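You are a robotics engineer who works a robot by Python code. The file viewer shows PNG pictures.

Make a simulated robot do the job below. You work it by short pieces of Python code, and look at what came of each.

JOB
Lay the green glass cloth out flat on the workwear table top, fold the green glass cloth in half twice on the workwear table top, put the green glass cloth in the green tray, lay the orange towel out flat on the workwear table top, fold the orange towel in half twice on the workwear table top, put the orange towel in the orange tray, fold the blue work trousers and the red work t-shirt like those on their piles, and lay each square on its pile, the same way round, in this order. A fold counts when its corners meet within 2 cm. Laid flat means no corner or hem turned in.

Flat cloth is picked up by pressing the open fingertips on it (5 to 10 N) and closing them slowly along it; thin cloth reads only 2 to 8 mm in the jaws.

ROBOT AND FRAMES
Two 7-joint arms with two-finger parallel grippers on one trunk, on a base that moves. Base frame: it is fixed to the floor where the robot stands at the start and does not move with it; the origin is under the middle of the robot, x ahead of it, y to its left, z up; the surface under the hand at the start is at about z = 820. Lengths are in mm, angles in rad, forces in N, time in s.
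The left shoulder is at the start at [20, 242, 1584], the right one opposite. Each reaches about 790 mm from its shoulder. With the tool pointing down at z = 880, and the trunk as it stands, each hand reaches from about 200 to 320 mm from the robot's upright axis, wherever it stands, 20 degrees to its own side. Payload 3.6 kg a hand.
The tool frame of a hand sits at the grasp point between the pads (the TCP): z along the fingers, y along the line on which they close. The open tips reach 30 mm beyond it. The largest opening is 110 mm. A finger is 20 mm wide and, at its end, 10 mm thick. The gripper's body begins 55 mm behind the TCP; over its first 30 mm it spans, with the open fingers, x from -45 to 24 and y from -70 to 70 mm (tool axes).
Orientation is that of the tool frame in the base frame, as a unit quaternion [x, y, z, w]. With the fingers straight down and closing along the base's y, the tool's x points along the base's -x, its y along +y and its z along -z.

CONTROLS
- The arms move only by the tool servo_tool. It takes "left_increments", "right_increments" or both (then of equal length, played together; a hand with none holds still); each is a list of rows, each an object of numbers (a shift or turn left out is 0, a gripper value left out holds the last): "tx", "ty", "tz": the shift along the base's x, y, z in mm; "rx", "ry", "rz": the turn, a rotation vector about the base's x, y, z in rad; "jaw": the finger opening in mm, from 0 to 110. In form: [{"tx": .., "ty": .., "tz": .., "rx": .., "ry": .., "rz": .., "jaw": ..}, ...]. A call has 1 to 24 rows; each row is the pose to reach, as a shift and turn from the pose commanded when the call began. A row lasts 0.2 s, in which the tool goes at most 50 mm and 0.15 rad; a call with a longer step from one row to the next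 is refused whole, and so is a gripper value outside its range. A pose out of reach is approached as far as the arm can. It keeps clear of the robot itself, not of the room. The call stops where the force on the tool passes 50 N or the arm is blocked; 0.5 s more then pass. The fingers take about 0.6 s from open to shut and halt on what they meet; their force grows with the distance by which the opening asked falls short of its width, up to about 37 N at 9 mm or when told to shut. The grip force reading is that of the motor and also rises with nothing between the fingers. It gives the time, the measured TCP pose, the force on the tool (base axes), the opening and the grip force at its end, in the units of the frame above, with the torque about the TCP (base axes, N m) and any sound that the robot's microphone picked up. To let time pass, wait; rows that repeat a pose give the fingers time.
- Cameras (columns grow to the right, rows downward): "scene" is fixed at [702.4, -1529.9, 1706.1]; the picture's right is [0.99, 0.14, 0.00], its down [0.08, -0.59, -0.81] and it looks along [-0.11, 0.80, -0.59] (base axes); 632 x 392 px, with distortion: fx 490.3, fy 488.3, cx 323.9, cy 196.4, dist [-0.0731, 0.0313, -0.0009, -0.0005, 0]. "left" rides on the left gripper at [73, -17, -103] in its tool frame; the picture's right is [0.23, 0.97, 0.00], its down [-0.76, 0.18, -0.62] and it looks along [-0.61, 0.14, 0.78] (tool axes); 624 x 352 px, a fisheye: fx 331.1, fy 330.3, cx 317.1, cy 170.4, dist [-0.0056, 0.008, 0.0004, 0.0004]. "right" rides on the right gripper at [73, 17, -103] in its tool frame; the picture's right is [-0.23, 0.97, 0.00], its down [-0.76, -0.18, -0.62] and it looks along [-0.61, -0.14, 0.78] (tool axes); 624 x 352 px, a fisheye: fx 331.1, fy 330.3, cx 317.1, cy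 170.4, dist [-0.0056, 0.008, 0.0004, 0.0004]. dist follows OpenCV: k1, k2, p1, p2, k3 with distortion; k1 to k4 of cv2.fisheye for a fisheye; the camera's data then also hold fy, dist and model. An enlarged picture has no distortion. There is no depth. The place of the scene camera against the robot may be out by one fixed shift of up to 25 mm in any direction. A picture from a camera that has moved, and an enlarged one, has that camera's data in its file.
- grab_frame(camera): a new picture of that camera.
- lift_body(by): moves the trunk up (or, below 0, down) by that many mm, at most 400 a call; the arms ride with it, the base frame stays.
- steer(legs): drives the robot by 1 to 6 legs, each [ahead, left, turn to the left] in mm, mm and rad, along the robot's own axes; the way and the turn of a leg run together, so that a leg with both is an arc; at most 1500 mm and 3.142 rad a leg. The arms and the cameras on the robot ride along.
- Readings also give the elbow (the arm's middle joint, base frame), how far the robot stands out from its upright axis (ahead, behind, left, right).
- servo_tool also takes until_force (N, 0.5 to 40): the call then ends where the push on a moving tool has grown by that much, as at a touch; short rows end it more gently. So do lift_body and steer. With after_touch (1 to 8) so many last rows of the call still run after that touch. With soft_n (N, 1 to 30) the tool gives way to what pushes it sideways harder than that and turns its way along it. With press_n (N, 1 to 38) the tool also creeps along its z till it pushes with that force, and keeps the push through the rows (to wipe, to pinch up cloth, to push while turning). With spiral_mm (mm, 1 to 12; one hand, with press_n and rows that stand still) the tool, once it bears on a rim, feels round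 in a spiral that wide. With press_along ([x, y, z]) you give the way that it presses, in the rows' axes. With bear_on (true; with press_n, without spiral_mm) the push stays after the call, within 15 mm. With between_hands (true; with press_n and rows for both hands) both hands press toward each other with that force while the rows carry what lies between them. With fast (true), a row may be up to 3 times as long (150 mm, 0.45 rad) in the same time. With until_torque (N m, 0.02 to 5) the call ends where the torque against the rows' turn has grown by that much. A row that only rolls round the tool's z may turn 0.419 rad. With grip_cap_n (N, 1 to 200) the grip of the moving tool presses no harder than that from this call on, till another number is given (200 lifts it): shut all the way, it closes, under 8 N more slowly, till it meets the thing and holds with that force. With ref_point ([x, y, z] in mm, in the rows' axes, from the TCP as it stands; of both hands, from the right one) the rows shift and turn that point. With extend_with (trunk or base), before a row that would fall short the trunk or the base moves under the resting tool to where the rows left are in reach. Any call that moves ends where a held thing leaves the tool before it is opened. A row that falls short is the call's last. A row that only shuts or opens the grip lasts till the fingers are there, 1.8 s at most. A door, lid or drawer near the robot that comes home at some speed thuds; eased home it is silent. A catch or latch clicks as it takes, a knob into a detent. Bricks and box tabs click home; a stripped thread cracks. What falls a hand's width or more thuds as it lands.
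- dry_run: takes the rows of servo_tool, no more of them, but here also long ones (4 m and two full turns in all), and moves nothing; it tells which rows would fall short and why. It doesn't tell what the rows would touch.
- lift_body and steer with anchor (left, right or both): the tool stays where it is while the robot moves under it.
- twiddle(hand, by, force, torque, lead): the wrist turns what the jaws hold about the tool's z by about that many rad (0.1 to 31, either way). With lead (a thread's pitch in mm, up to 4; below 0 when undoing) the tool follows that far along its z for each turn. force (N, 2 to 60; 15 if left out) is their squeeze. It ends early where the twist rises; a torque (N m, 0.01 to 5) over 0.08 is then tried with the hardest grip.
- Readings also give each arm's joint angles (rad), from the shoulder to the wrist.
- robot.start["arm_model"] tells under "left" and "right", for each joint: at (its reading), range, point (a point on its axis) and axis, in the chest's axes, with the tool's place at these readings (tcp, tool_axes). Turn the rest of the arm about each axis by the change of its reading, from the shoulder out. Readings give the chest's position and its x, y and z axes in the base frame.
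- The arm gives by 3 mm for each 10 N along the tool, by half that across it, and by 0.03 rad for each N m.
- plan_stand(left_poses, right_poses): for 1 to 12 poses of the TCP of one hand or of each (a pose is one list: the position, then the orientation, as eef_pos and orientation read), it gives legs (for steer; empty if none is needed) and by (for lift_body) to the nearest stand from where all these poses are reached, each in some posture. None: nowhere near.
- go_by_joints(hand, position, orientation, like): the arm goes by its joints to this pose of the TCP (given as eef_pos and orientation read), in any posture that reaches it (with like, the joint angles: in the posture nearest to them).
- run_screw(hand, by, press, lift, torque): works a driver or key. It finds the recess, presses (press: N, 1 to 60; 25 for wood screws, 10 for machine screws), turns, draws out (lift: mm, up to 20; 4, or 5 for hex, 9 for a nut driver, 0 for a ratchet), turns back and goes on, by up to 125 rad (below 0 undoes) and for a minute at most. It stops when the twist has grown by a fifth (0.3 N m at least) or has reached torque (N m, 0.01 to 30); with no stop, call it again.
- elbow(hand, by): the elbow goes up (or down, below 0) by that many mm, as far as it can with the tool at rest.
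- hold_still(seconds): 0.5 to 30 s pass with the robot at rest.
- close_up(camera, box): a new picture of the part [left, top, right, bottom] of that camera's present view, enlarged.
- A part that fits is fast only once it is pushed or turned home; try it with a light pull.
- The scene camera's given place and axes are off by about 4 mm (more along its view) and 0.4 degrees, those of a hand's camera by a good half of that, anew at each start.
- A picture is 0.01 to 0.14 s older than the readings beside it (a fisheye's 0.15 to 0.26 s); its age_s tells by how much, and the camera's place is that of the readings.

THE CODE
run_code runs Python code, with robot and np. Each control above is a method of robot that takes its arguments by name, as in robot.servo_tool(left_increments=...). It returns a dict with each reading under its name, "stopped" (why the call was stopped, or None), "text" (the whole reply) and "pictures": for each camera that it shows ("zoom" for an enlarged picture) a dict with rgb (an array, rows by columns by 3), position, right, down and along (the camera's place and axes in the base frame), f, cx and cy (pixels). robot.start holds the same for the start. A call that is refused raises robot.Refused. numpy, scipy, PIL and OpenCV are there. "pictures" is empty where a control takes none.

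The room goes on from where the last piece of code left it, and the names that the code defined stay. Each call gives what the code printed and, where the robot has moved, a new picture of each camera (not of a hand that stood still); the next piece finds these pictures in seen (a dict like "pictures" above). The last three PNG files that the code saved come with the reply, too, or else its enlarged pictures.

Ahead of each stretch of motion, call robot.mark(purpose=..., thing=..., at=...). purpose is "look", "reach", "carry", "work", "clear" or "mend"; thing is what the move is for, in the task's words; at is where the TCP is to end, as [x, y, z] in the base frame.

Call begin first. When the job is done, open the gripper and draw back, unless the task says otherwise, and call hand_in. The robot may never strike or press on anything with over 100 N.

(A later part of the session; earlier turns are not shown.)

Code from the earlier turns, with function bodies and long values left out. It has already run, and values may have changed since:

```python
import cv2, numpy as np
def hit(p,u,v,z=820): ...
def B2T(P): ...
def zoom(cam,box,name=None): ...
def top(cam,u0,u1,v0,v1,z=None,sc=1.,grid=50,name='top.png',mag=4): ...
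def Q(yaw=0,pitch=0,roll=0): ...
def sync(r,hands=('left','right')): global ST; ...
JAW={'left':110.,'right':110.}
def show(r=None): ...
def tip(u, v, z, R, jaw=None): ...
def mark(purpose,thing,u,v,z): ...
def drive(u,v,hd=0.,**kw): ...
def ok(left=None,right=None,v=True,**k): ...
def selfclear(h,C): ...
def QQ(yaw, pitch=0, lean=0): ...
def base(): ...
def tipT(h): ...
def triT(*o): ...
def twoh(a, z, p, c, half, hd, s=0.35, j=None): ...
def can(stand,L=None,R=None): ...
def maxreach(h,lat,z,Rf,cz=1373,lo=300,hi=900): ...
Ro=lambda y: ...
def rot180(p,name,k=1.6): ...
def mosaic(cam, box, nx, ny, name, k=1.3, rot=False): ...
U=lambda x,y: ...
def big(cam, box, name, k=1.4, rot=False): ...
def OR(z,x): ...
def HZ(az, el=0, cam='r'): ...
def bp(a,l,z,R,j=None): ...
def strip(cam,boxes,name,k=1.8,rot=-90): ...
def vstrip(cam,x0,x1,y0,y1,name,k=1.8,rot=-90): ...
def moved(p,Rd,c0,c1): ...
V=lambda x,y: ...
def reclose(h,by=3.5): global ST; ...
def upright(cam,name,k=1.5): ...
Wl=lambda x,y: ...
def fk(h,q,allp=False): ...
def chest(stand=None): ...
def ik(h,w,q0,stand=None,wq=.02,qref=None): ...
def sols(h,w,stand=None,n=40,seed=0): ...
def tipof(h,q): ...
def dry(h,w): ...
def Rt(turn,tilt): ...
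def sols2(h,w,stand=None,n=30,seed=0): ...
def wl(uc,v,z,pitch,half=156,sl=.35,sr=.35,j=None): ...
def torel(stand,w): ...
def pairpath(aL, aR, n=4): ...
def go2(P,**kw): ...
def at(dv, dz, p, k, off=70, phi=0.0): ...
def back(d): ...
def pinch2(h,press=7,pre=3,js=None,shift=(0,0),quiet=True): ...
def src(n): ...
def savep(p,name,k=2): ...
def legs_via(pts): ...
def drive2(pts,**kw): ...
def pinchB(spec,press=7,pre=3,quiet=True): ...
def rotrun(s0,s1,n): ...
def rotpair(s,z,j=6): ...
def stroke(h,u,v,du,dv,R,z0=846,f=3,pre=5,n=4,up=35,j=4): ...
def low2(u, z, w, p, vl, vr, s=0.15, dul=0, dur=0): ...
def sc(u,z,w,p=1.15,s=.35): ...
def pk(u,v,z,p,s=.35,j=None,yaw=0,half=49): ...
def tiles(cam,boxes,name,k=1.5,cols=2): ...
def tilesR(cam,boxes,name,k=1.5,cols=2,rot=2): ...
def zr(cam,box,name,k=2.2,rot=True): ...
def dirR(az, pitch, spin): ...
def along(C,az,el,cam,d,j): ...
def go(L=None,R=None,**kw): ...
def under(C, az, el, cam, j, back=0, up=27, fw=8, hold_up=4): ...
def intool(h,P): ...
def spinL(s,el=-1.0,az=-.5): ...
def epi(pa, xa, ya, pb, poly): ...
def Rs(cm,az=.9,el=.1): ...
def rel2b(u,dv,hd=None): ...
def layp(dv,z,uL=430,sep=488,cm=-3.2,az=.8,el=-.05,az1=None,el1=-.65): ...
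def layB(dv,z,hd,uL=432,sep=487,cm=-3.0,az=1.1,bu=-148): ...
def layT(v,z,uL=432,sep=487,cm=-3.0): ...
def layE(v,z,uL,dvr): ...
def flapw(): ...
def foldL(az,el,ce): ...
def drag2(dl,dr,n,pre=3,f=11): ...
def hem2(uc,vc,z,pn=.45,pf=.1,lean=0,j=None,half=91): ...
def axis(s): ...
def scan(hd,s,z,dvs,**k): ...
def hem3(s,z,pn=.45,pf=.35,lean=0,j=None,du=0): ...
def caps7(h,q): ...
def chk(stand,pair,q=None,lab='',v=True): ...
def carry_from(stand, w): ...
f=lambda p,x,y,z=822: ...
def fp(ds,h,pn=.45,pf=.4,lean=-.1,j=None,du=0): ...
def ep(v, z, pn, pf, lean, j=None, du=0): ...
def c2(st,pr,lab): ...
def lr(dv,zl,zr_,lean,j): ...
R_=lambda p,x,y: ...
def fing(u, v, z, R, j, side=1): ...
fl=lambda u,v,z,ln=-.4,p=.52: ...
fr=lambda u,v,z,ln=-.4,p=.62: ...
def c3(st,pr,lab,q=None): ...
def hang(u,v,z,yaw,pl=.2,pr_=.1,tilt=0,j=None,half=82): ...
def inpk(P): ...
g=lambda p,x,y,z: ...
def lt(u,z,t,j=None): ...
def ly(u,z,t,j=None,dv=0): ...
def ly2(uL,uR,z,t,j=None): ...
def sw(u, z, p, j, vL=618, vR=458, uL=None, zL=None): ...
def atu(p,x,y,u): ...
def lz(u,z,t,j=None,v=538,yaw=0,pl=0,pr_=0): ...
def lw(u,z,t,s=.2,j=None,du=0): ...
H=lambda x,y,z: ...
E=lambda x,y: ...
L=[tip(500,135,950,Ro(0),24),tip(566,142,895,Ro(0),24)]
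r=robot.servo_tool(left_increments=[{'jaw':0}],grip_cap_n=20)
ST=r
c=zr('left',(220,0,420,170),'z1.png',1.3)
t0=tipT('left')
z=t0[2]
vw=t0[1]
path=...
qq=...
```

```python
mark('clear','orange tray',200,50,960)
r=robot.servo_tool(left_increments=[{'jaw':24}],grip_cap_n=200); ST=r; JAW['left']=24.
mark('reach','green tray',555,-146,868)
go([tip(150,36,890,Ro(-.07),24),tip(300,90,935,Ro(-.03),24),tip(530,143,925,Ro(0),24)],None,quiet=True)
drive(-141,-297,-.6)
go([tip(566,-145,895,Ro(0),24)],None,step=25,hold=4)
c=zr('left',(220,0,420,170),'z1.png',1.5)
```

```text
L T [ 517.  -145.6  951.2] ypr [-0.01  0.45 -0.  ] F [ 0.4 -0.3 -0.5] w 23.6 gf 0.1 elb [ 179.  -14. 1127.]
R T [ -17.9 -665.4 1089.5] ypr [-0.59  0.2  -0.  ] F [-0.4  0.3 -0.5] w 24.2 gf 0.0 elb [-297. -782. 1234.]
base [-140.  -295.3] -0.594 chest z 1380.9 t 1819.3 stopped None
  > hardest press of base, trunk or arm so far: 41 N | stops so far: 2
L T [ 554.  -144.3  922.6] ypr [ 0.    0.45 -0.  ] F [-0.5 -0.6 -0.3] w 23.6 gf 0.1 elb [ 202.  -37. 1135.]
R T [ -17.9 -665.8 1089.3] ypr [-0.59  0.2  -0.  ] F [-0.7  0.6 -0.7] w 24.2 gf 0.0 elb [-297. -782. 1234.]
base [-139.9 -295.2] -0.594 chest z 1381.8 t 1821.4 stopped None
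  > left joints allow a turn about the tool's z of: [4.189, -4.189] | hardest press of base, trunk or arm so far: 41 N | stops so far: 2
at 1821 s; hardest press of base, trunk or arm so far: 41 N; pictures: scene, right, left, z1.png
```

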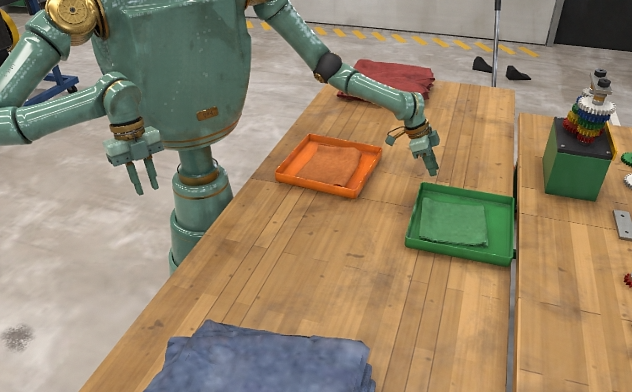

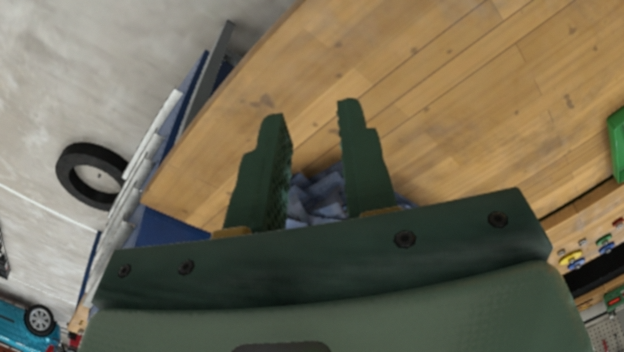

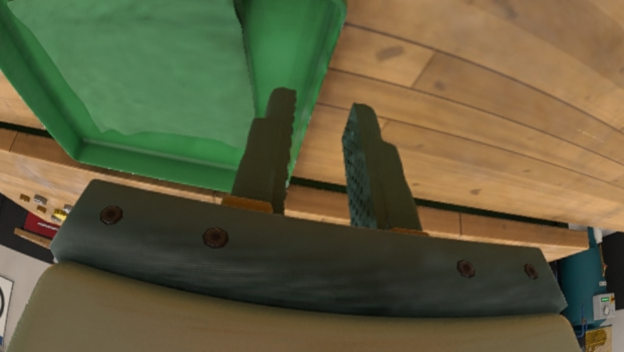

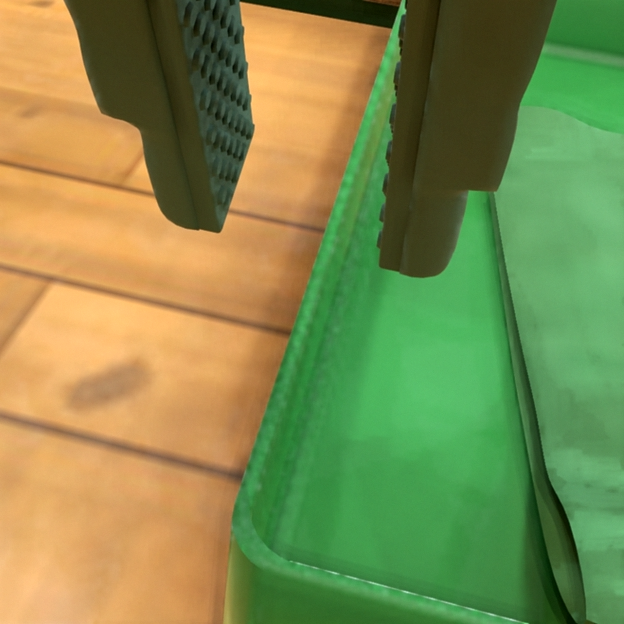

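```python
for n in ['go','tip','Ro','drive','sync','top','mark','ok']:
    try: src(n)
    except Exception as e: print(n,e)
print(base(), tipT('left'), tipT('right'))
print(JAW)
```

```text
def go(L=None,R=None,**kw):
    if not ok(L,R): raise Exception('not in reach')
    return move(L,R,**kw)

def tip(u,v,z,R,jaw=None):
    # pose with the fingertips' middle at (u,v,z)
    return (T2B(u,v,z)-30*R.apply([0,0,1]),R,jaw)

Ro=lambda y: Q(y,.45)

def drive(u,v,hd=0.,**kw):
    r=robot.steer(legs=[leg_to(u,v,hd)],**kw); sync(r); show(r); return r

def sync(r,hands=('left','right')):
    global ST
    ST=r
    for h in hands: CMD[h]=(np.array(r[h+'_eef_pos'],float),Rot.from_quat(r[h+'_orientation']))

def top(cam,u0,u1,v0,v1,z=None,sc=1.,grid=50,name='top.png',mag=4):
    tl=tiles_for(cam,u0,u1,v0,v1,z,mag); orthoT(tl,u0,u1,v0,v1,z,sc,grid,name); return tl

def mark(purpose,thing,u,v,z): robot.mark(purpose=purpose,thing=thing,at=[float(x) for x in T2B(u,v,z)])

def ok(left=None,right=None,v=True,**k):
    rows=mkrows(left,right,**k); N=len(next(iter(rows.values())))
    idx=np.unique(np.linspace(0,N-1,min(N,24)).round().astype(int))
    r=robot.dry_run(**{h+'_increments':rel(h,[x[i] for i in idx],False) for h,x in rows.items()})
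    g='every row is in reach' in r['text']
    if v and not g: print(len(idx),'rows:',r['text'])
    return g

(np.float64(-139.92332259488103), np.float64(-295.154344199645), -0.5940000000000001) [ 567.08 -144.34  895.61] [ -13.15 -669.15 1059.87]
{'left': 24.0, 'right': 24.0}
at 1821 s; hardest press of base, trunk or arm so far: 41 N; pictures: none, as the robot has not moved
```

```python
tl=top('scene',0,850,-850,220,z=856,sc=0.9,name='z1.png')
p=robot.grab_frame(camera='left')['pictures']['left']
from PIL import Image
Image.fromarray(p['rgb']).resize((1248,704)).save('z2.png')
p=robot.grab_frame(camera='scene')['pictures']['scene']
Image.fromarray(p['rgb']).resize((1264,784)).save('z3.png')
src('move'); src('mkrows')
```

```text
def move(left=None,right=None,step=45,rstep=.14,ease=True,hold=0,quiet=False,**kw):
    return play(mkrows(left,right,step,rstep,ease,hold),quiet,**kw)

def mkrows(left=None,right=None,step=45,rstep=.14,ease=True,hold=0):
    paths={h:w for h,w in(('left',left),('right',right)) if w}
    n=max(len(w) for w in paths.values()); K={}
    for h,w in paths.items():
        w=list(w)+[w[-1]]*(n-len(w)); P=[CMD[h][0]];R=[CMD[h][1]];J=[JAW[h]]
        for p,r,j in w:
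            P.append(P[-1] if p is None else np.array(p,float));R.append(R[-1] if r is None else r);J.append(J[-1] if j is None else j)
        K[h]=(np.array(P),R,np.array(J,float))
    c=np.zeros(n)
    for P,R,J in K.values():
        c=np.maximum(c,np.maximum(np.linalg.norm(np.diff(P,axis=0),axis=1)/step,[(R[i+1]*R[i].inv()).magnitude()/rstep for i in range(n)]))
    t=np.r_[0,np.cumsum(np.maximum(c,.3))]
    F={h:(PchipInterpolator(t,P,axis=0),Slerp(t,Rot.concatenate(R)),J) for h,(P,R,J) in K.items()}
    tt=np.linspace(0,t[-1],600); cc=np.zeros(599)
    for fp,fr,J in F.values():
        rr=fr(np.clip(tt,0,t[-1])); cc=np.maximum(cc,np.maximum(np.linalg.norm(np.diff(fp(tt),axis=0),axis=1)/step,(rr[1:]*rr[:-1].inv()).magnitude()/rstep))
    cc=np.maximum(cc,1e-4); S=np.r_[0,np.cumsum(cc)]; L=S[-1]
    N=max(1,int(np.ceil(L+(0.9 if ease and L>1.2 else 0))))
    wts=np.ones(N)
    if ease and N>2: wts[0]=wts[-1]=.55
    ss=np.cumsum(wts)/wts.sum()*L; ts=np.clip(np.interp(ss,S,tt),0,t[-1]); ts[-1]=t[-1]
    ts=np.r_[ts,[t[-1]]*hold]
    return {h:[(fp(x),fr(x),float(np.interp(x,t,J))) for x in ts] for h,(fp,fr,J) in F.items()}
at 1821 s; hardest press of base, trunk or arm so far: 41 N; pictures: z1.png, z2.png, z3.png
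```

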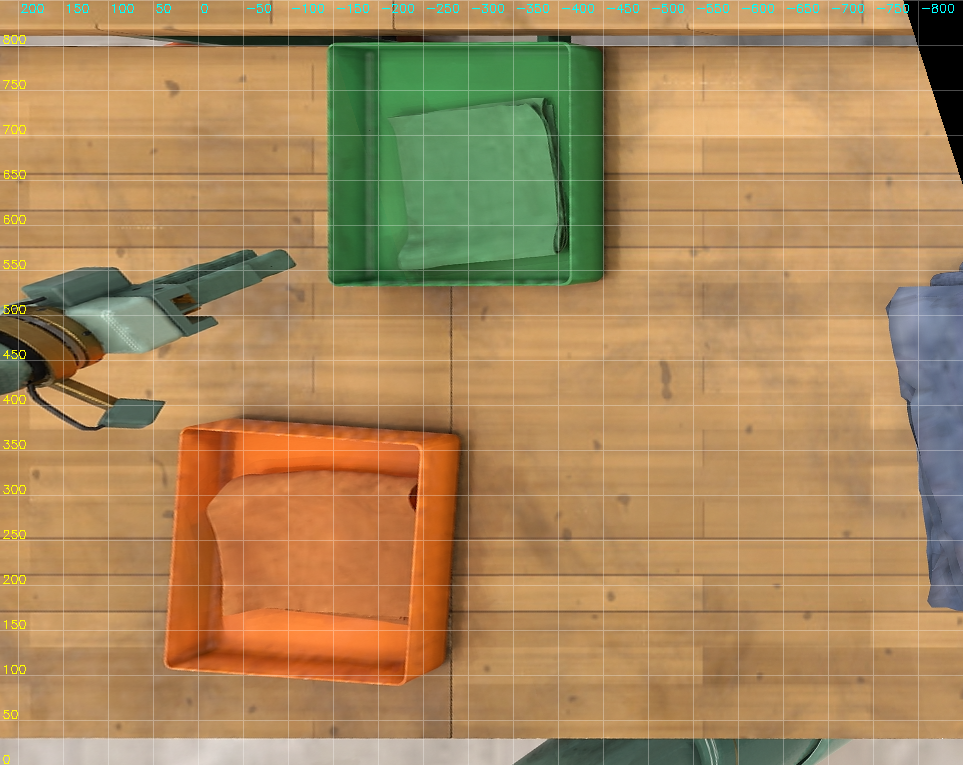

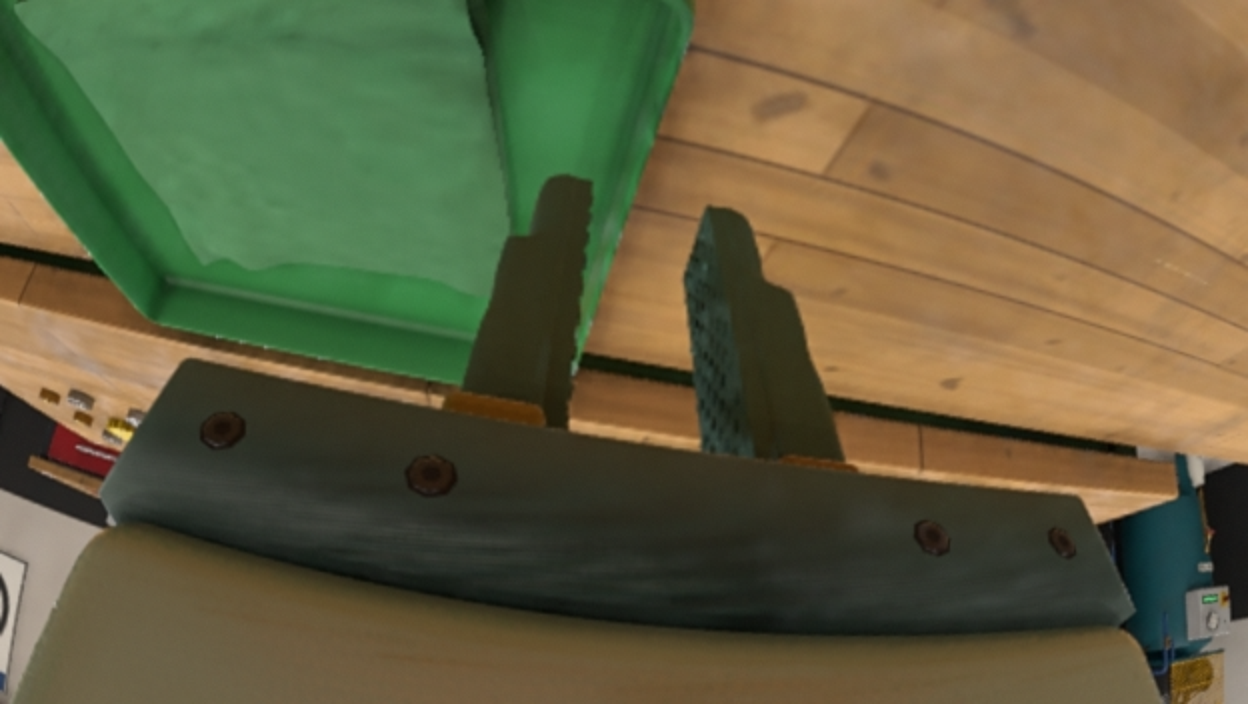

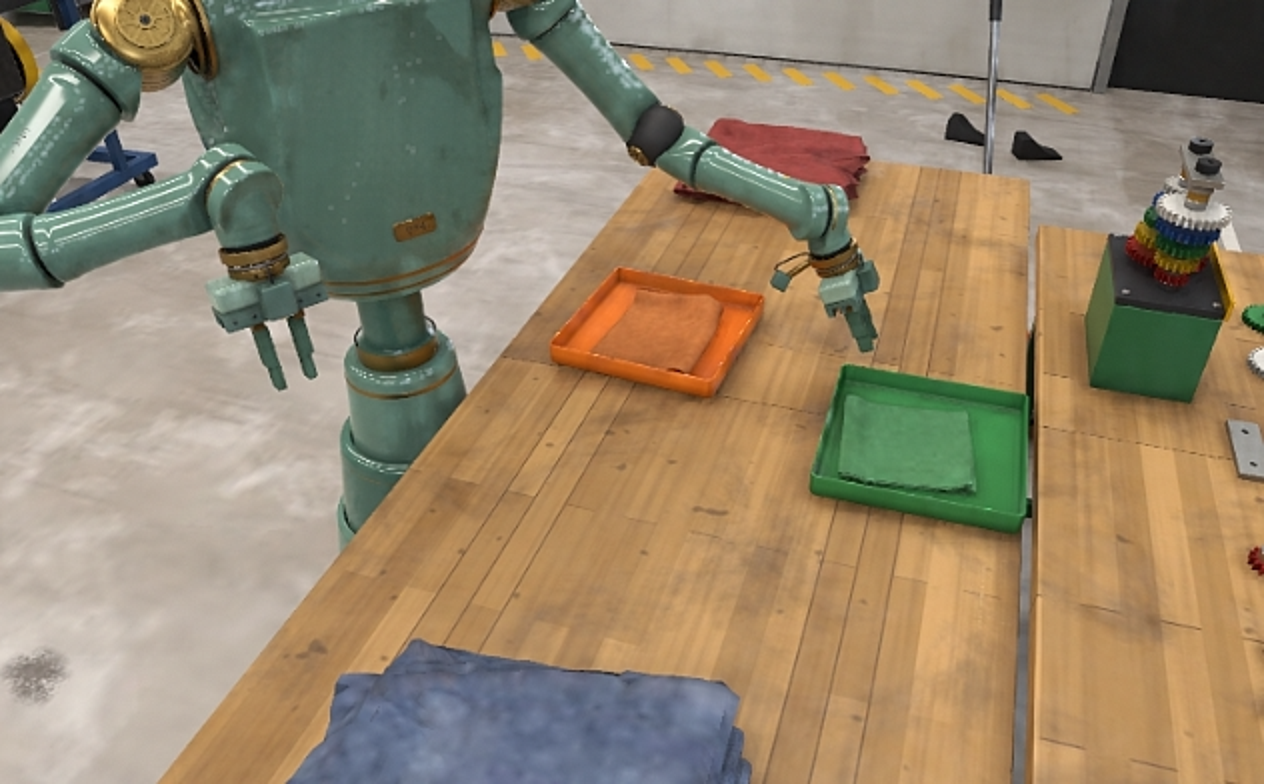

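```python
mark('reach','green tray',571,-145,840)
r=go([tip(571,-145,840,Ro(0),24)],None,step=20)
r=robot.servo_tool(left_increments=[{'jaw':0}],grip_cap_n=20); ST=r; JAW['left']=0.
show(r); sync(ST,['left']); print(tipT('left'))
```

```text
L T [ 557.3 -143.7  868.9] ypr [ 0.    0.45 -0.  ] F [ 0.2  0.3 -0.4] w 23.6 gf 0.1 elb [ 215.  -67. 1139.]
R T [ -18.  -665.9 1089.3] ypr [-0.59  0.2  -0.  ] F [0.1 0.4 0.7] w 24.2 gf 0.1 elb [-297. -782. 1234.]
base [-139.9 -295.2] -0.594 chest z 1381.9 t 1822.7 stopped None
  > left joints allow a turn about the tool's z of: [4.189, -3.84] | hardest press of base, trunk or arm so far: 41 N | stops so far: 2
L T [ 558.4 -143.5  867.7] ypr [0.   0.45 0.  ] F [ 0.4  0.4 -0.4] w 2.4 gf 36.7 elb [ 216.  -65. 1139.]
R T [ -17.9 -665.7 1089.4] ypr [-0.59  0.2  -0.  ] F [-0.   0.1  0. ] w 24.2 gf 0.1 elb [-297. -782. 1234.]
base [-139.9 -295.2] -0.594 chest z 1381.8 t 1823.8 stopped None
  > left joints allow a turn about the tool's z of: [4.189, -3.84] | hardest press of base, trunk or arm so far: 41 N | stops so far: 2
[ 571.45 -143.48  840.68]
at 1824 s; hardest press of base, trunk or arm so far: 41 N; pictures: scene, left
```

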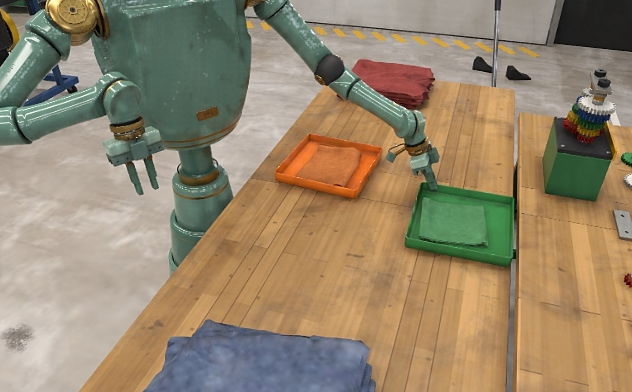

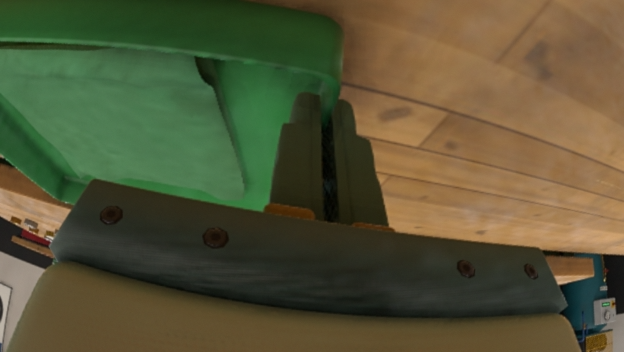

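```python
mark('carry','green tray',98,-475,841)
z=840.7
W=[tip(540,-280,z,Ro(-.015),0),tip(430,-340,z,Ro(-.03),0),tip(300,-385,z,Ro(-.04),0)]
print(ok(W,None,step=24))
r=go(W,None,step=24)
print(tipT('left'))
```

```text
True
L T [ 287.5 -386.9  868.8] ypr [-0.03  0.46 -0.  ] F [1.1 0.2 2.2] w 2.8 gf 19.0 elb [  34. -150. 1070.]
R T [ -18.1 -666.  1089.4] ypr [-0.59  0.2  -0.  ] F [-0.8  0.4  0.1] w 24.2 gf 0.1 elb [-297. -782. 1234.]
base [-139.9 -295.2] -0.594 chest z 1381.6 t 1827.7 stopped None
  > left joints allow a turn about the tool's z of: [5.76, 0.0] | hardest press of base, trunk or arm so far: 41 N | stops so far: 2
[ 300.76 -387.39  841.87]
at 1828 s; hardest press of base, trunk or arm so far: 41 N; pictures: scene, left
```

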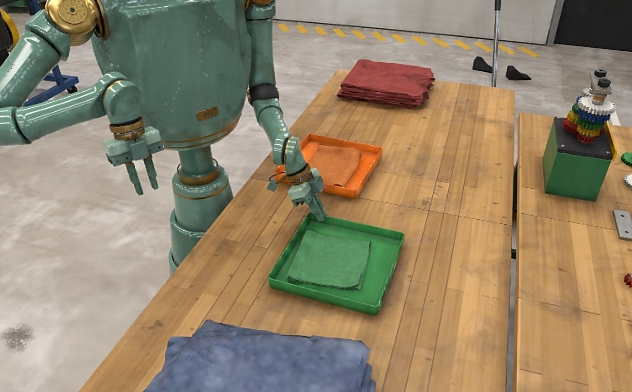

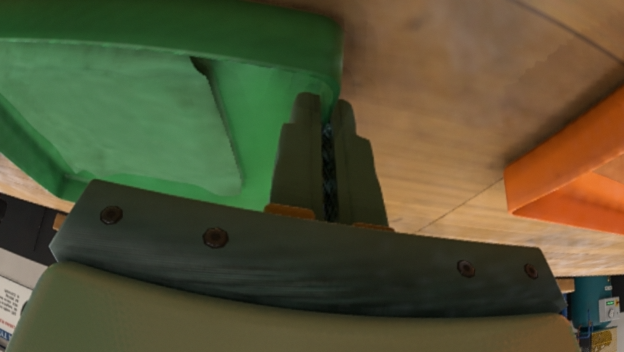

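```python
tl=top('scene',0,620,-900,100,z=856,sc=1.0,name='z1.png')
```

```text
at 1828 s; hardest press of base, trunk or arm so far: 41 N; pictures: z1.png
```

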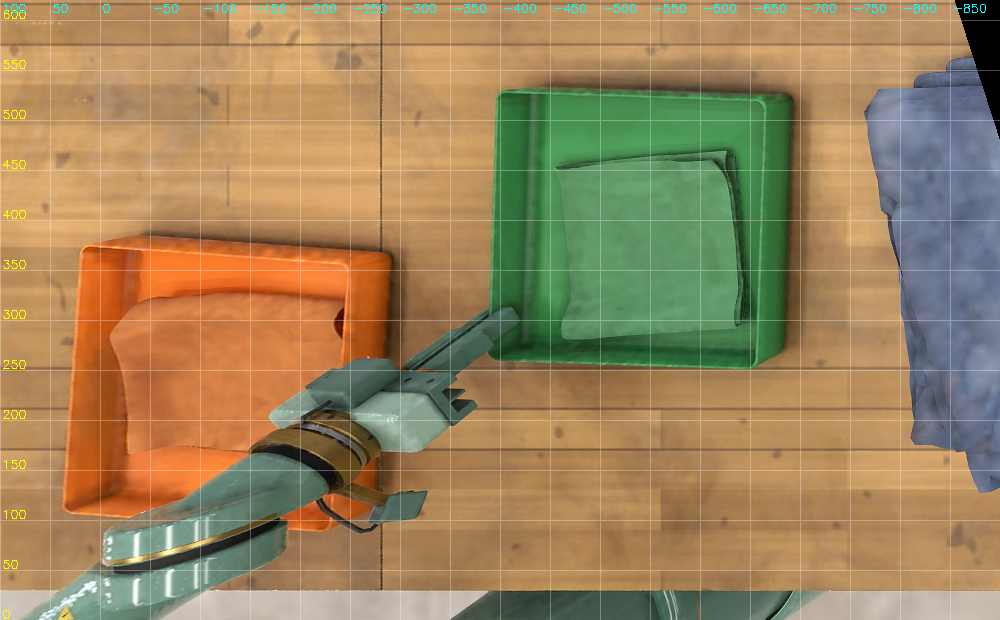

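```python
b=base()
r=drive(b[0]-202,b[1]-87,b[2])
print(tipT('left'))
tl=top('scene',0,620,-900,100,z=856,sc=1.0,name='z1.png')
```

```text
L T [  85.3 -471.8  868.1] ypr [-0.04  0.46 -0.  ] F [-1.3  1.2  5.6] w 2.8 gf 18.9 elb [-164. -233. 1070.]
R T [-220.8 -751.5 1090.4] ypr [-0.59  0.2  -0.  ] F [-1.2  1.1 -0.1] w 24.2 gf 0.1 elb [-500. -868. 1233.]
base [-339.9 -378. ] -0.595 chest z 1382.0 t 1829.8 stopped None
  > hardest press of base, trunk or arm so far: 41 N | stops so far: 2
[  98.45 -472.39  841.15]
at 1830 s; hardest press of base, trunk or arm so far: 41 N; pictures: scene, right, left, z1.png
```

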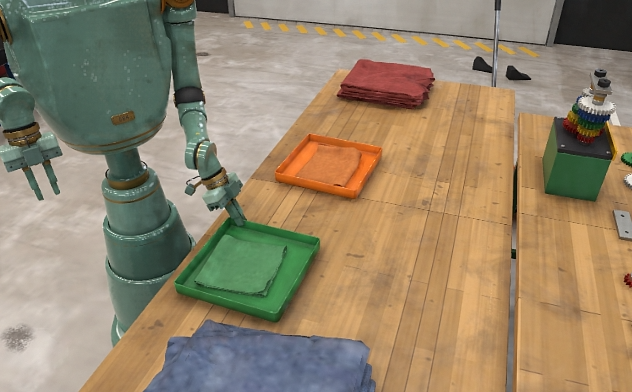

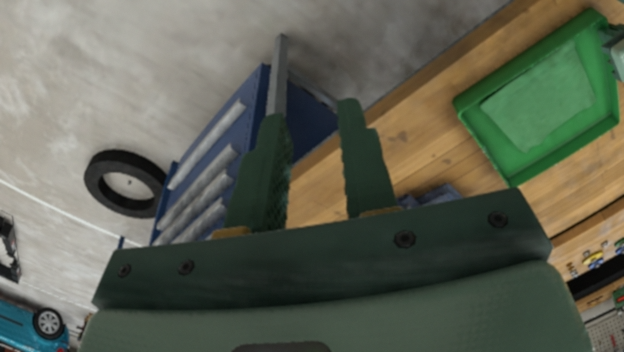

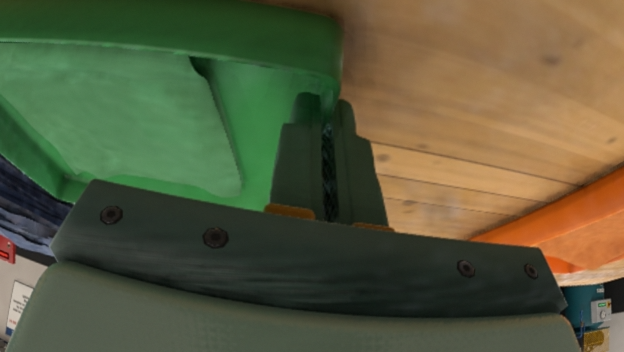

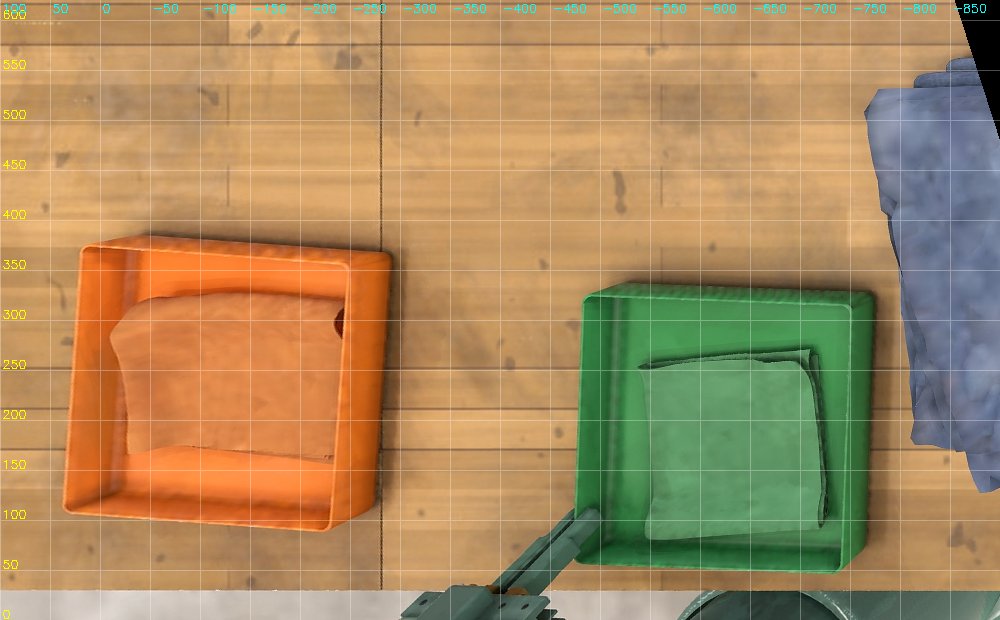

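```python
mark('clear','green tray',40,-400,1060)
r=robot.servo_tool(left_increments=[{'jaw':24}],grip_cap_n=200); ST=r; JAW['left']=24.
sync(ST,['left'])
t=tipT('left'); print(t)
W=[tip(t[0]-8,t[1],t[2]+45,Ro(-.04),24),tip(70,-455,960,Q(-.2,.35),40),tip(50,-400,1060,Q(-.5,.25),60)]
print(ok(W,None))
r=go(W,None,step=40)
```

```text
[  99.29 -472.49  840.55]
True
L T [  44.4 -394.1 1088.5] ypr [-0.5   0.25 -0.  ] F [ 1.3  0.  -0.1] w 59.7 gf 0.1 elb [  70.  -97. 1221.]
R T [-219.4 -750.9 1090.4] ypr [-0.59  0.2  -0.  ] F [-1.  -0.9 -0.2] w 24.2 gf 0.1 elb [-503. -866. 1234.]
base [-339.4 -377.8] -0.595 chest z 1379.6 t 1834.0 stopped None
  > left joints allow a turn about the tool's z of: [5.061, -0.873] | hardest press of base, trunk or arm so far: 41 N | stops so far: 2
at 1834 s; hardest press of base, trunk or arm so far: 41 N; pictures: scene, left
```

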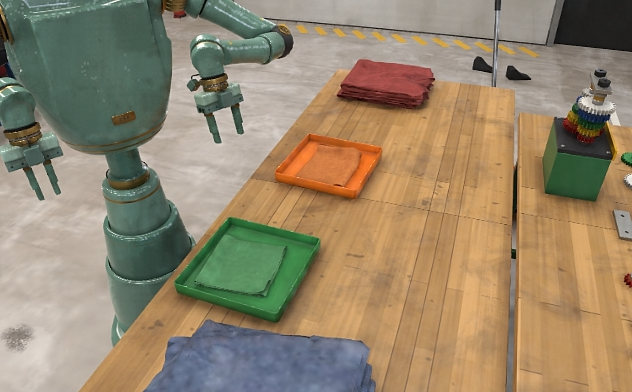

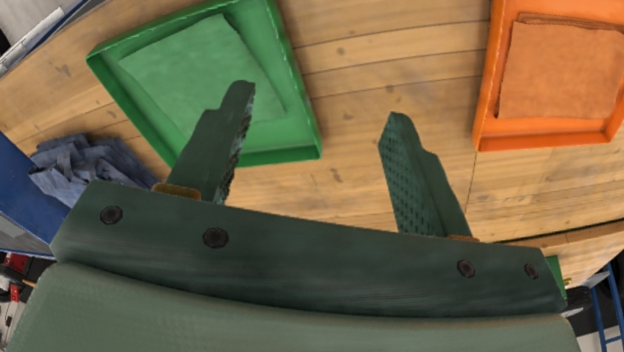

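```python
def cu(cam,box,name):
    p=robot.close_up(camera=cam,box=box)['pictures']['zoom']; Image.fromarray(p['rgb']).save(name); return p
a=cu('scene',[270,125,390,205],'z1.png')
b_=cu('left',[450,0,624,160],'z2.png')
c_=cu('scene',[170,210,330,330],'z3.png')
```

```text
at 1834 s; hardest press of base, trunk or arm so far: 41 N; pictures: z1.png, z2.png, z3.png
```

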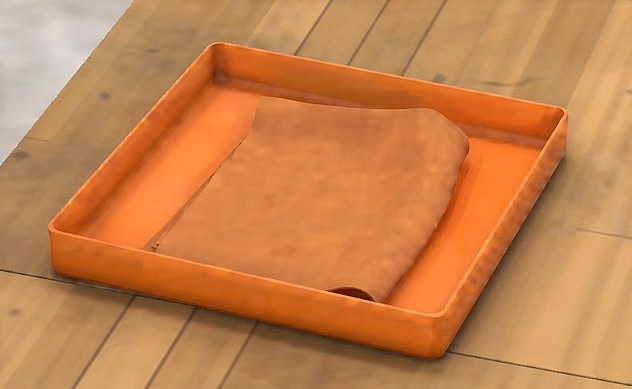

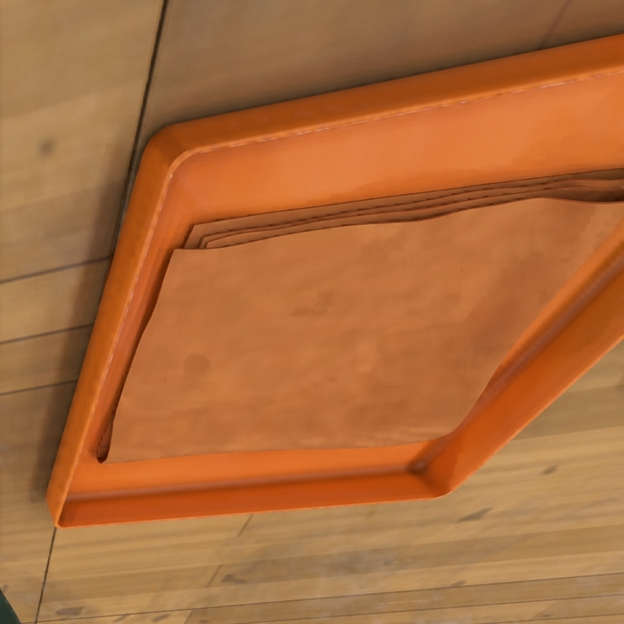

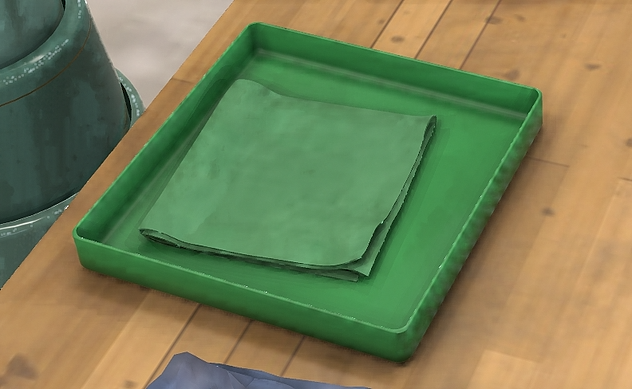

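```python
a=cu('scene',[240,275,285,305],'z1.png')
b_=cu('left',[100,20,180,100],'z2.png')
c_=cu('right',[470,70,560,170],'z3.png')
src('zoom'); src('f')
```

```text
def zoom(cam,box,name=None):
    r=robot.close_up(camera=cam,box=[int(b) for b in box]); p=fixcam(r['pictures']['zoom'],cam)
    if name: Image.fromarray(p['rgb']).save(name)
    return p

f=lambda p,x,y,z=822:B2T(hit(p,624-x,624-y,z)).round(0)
at 1834 s; hardest press of base, trunk or arm so far: 41 N; pictures: z1.png, z2.png, z3.png
```

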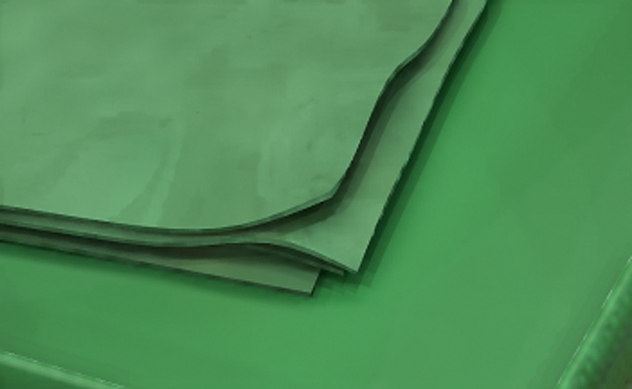

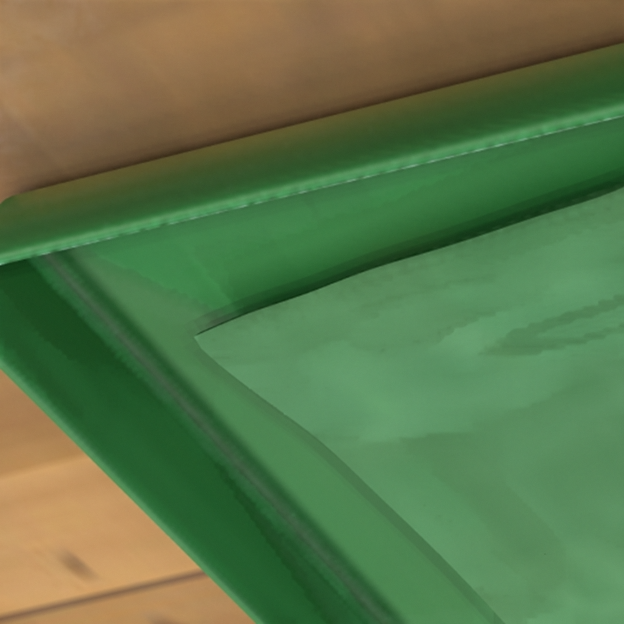

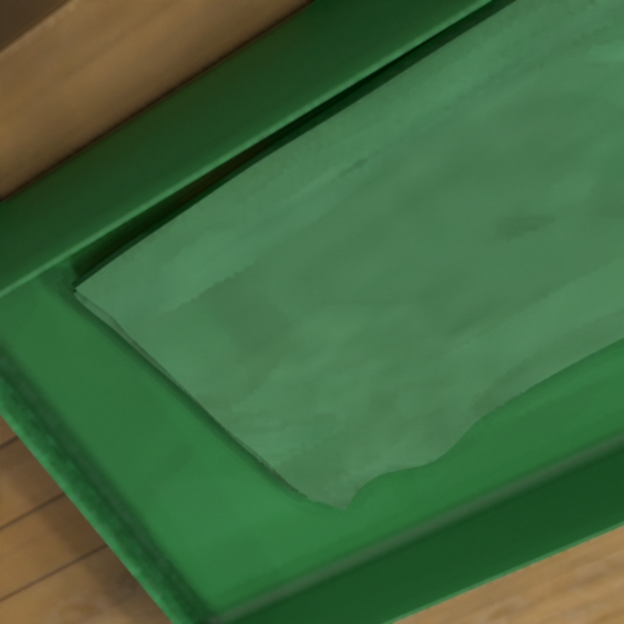

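```python
A=zoom('scene',[240,275,285,305],'z1.png')
Bz=zoom('left',[160,140,230,210],'z2.png')
Cz=zoom('right',[500,130,540,170],'z3.png')
for nm,px in dict(top=(333,196),second=(358,271),third=(343,273),bottom=(311,293)).items():
    print(nm,[ (z,B2T(hit(A,*px,z)).round(0)[:2]) for z in (825,830,835,840,845)])
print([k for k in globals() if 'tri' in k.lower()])
```

```text
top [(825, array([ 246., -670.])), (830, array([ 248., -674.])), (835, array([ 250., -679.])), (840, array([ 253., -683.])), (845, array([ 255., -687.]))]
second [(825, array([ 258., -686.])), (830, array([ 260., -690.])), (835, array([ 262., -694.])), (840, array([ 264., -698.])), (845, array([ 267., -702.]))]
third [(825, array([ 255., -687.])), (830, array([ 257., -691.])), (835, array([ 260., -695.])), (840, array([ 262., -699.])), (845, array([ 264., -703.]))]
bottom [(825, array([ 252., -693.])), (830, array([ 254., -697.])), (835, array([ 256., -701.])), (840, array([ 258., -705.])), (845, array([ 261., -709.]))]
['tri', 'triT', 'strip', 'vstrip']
at 1834 s; hardest press of base, trunk or arm so far: 41 N; pictures: z1.png, z2.png, z3.png
```

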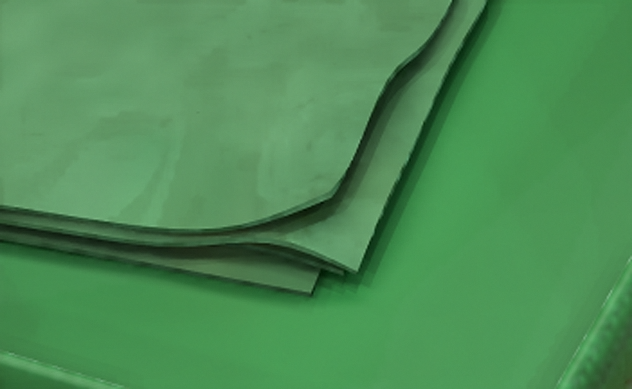

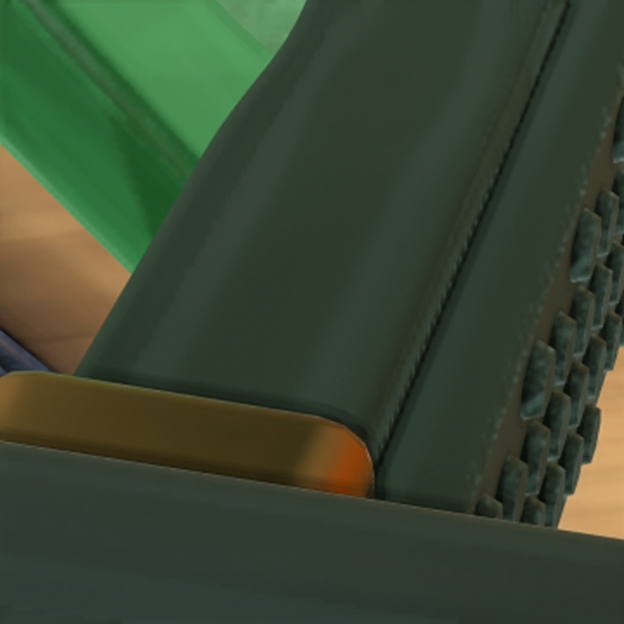

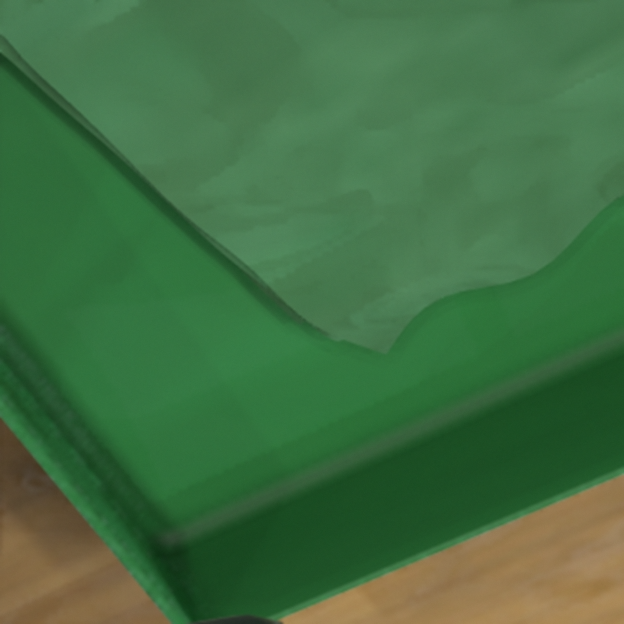

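```python
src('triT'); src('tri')
try: print(triT([(A,333,196),(Cz,387,352)]))
except Exception as e: print(e)
for z in (825,830,835,840,845,850): print(z,B2T(hit(Cz,387,352,z)).round(0),B2T(hit(A,333,196,z)).round(0))
D=zoom('right',[470,70,560,170]); 
for z in (825,830,835,840): print(z,B2T(hit(D,76,290,z)).round(0))
E=zoom('scene',[185,265,230,295],'z1.png')
```

```text
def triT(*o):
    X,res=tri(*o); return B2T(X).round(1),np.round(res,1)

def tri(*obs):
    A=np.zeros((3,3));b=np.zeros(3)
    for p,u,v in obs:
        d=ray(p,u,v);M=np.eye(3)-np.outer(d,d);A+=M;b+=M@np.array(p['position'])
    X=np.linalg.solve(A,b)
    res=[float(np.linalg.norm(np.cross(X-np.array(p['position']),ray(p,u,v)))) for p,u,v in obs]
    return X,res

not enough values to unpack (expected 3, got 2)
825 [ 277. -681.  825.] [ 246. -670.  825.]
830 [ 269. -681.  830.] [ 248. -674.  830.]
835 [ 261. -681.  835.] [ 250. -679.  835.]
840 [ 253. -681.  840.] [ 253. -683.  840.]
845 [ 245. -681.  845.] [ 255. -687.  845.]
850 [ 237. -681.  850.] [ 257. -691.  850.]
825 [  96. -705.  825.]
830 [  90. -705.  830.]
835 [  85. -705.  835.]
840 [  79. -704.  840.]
at 1834 s; hardest press of base, trunk or arm so far: 41 N; pictures: z1.png
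```

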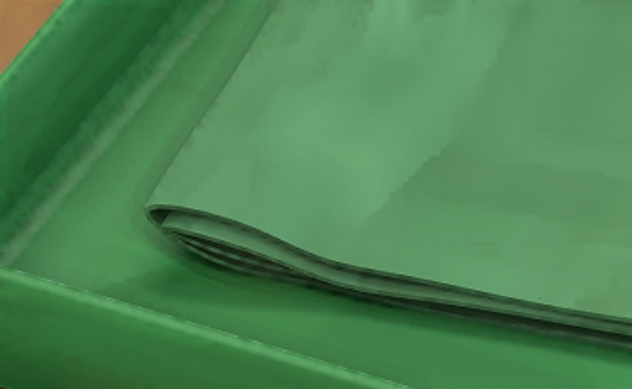

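```python
A=zoom('scene',[290,140,330,185],'z1.png')
Bz=zoom('left',[495,0,545,50],'z2.png')
Cz=zoom('left',[574,0,624,60],'z3.png')
```

```text
at 1834 s; hardest press of base, trunk or arm so far: 41 N; pictures: z1.png, z2.png, z3.png
```

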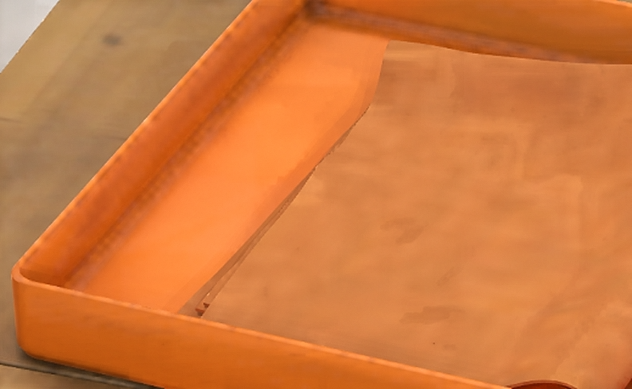

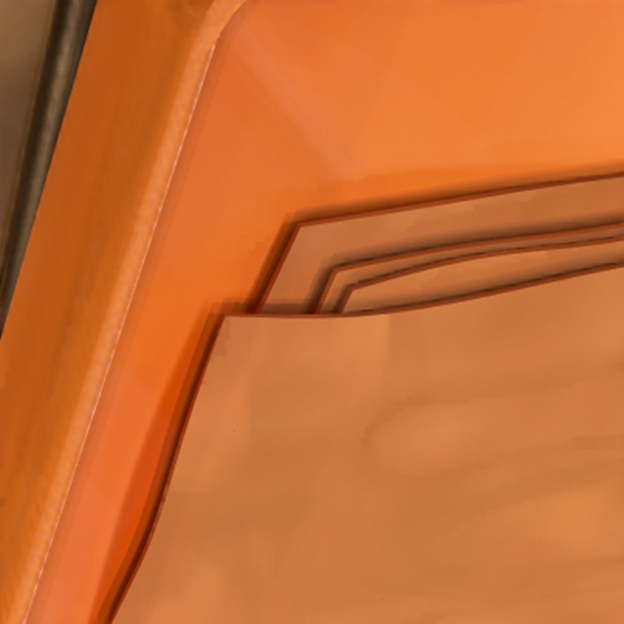

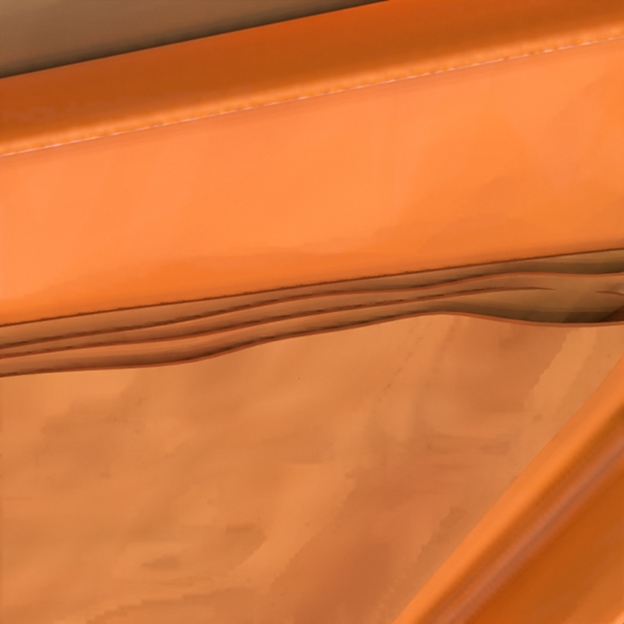

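```python
P=[B2T(hit(Bz,x,y,z)) for x,y,z in [(299,226,826),(336,271,828),(353,290,830),(226,317,833)]]
print(np.round(P,0)); print(max(np.linalg.norm(p-q) for p in P for q in P))
A=zoom('scene',[330,50,445,120],'z1.png')
Bz=zoom('scene',[130,300,400,392],'z2.png')
Cz=zoom('left',[10,110,170,240],'z3.png')
```

```text
[[ 138. -194.  826.]
 [ 145. -188.  828.]
 [ 148. -186.  830.]
 [ 146. -204.  833.]]
18.119411723012455
at 1834 s; hardest press of base, trunk or arm so far: 41 N; pictures: z1.png, z2.png, z3.png
```

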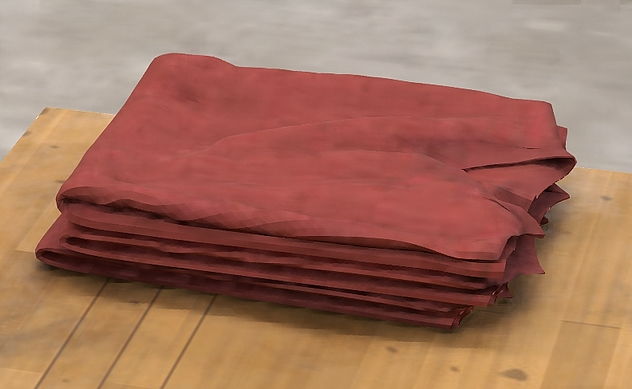

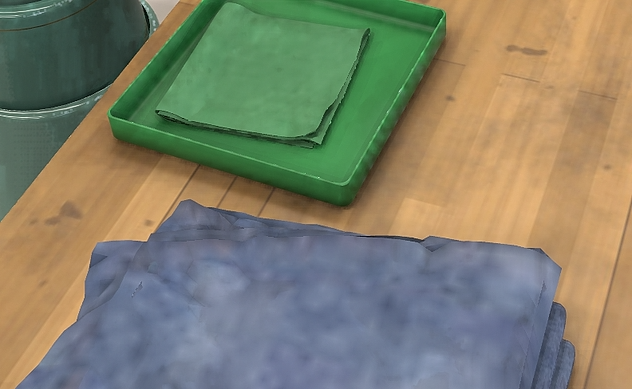

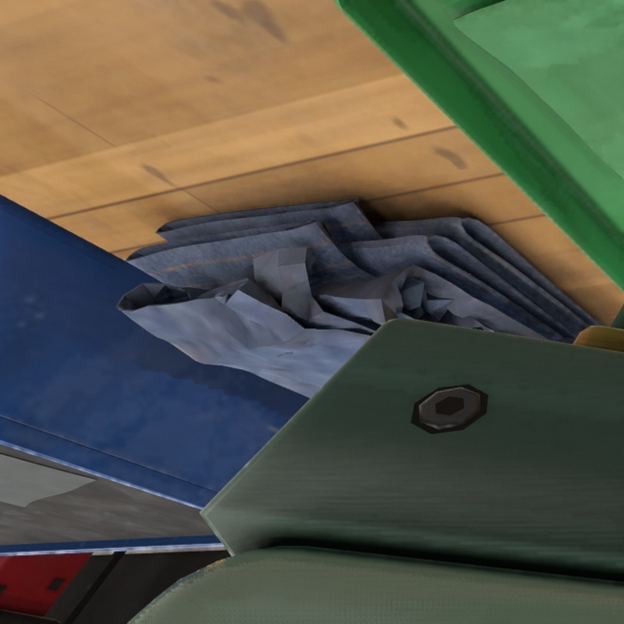

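Request:
hand_in()

```text
Handed in.
```

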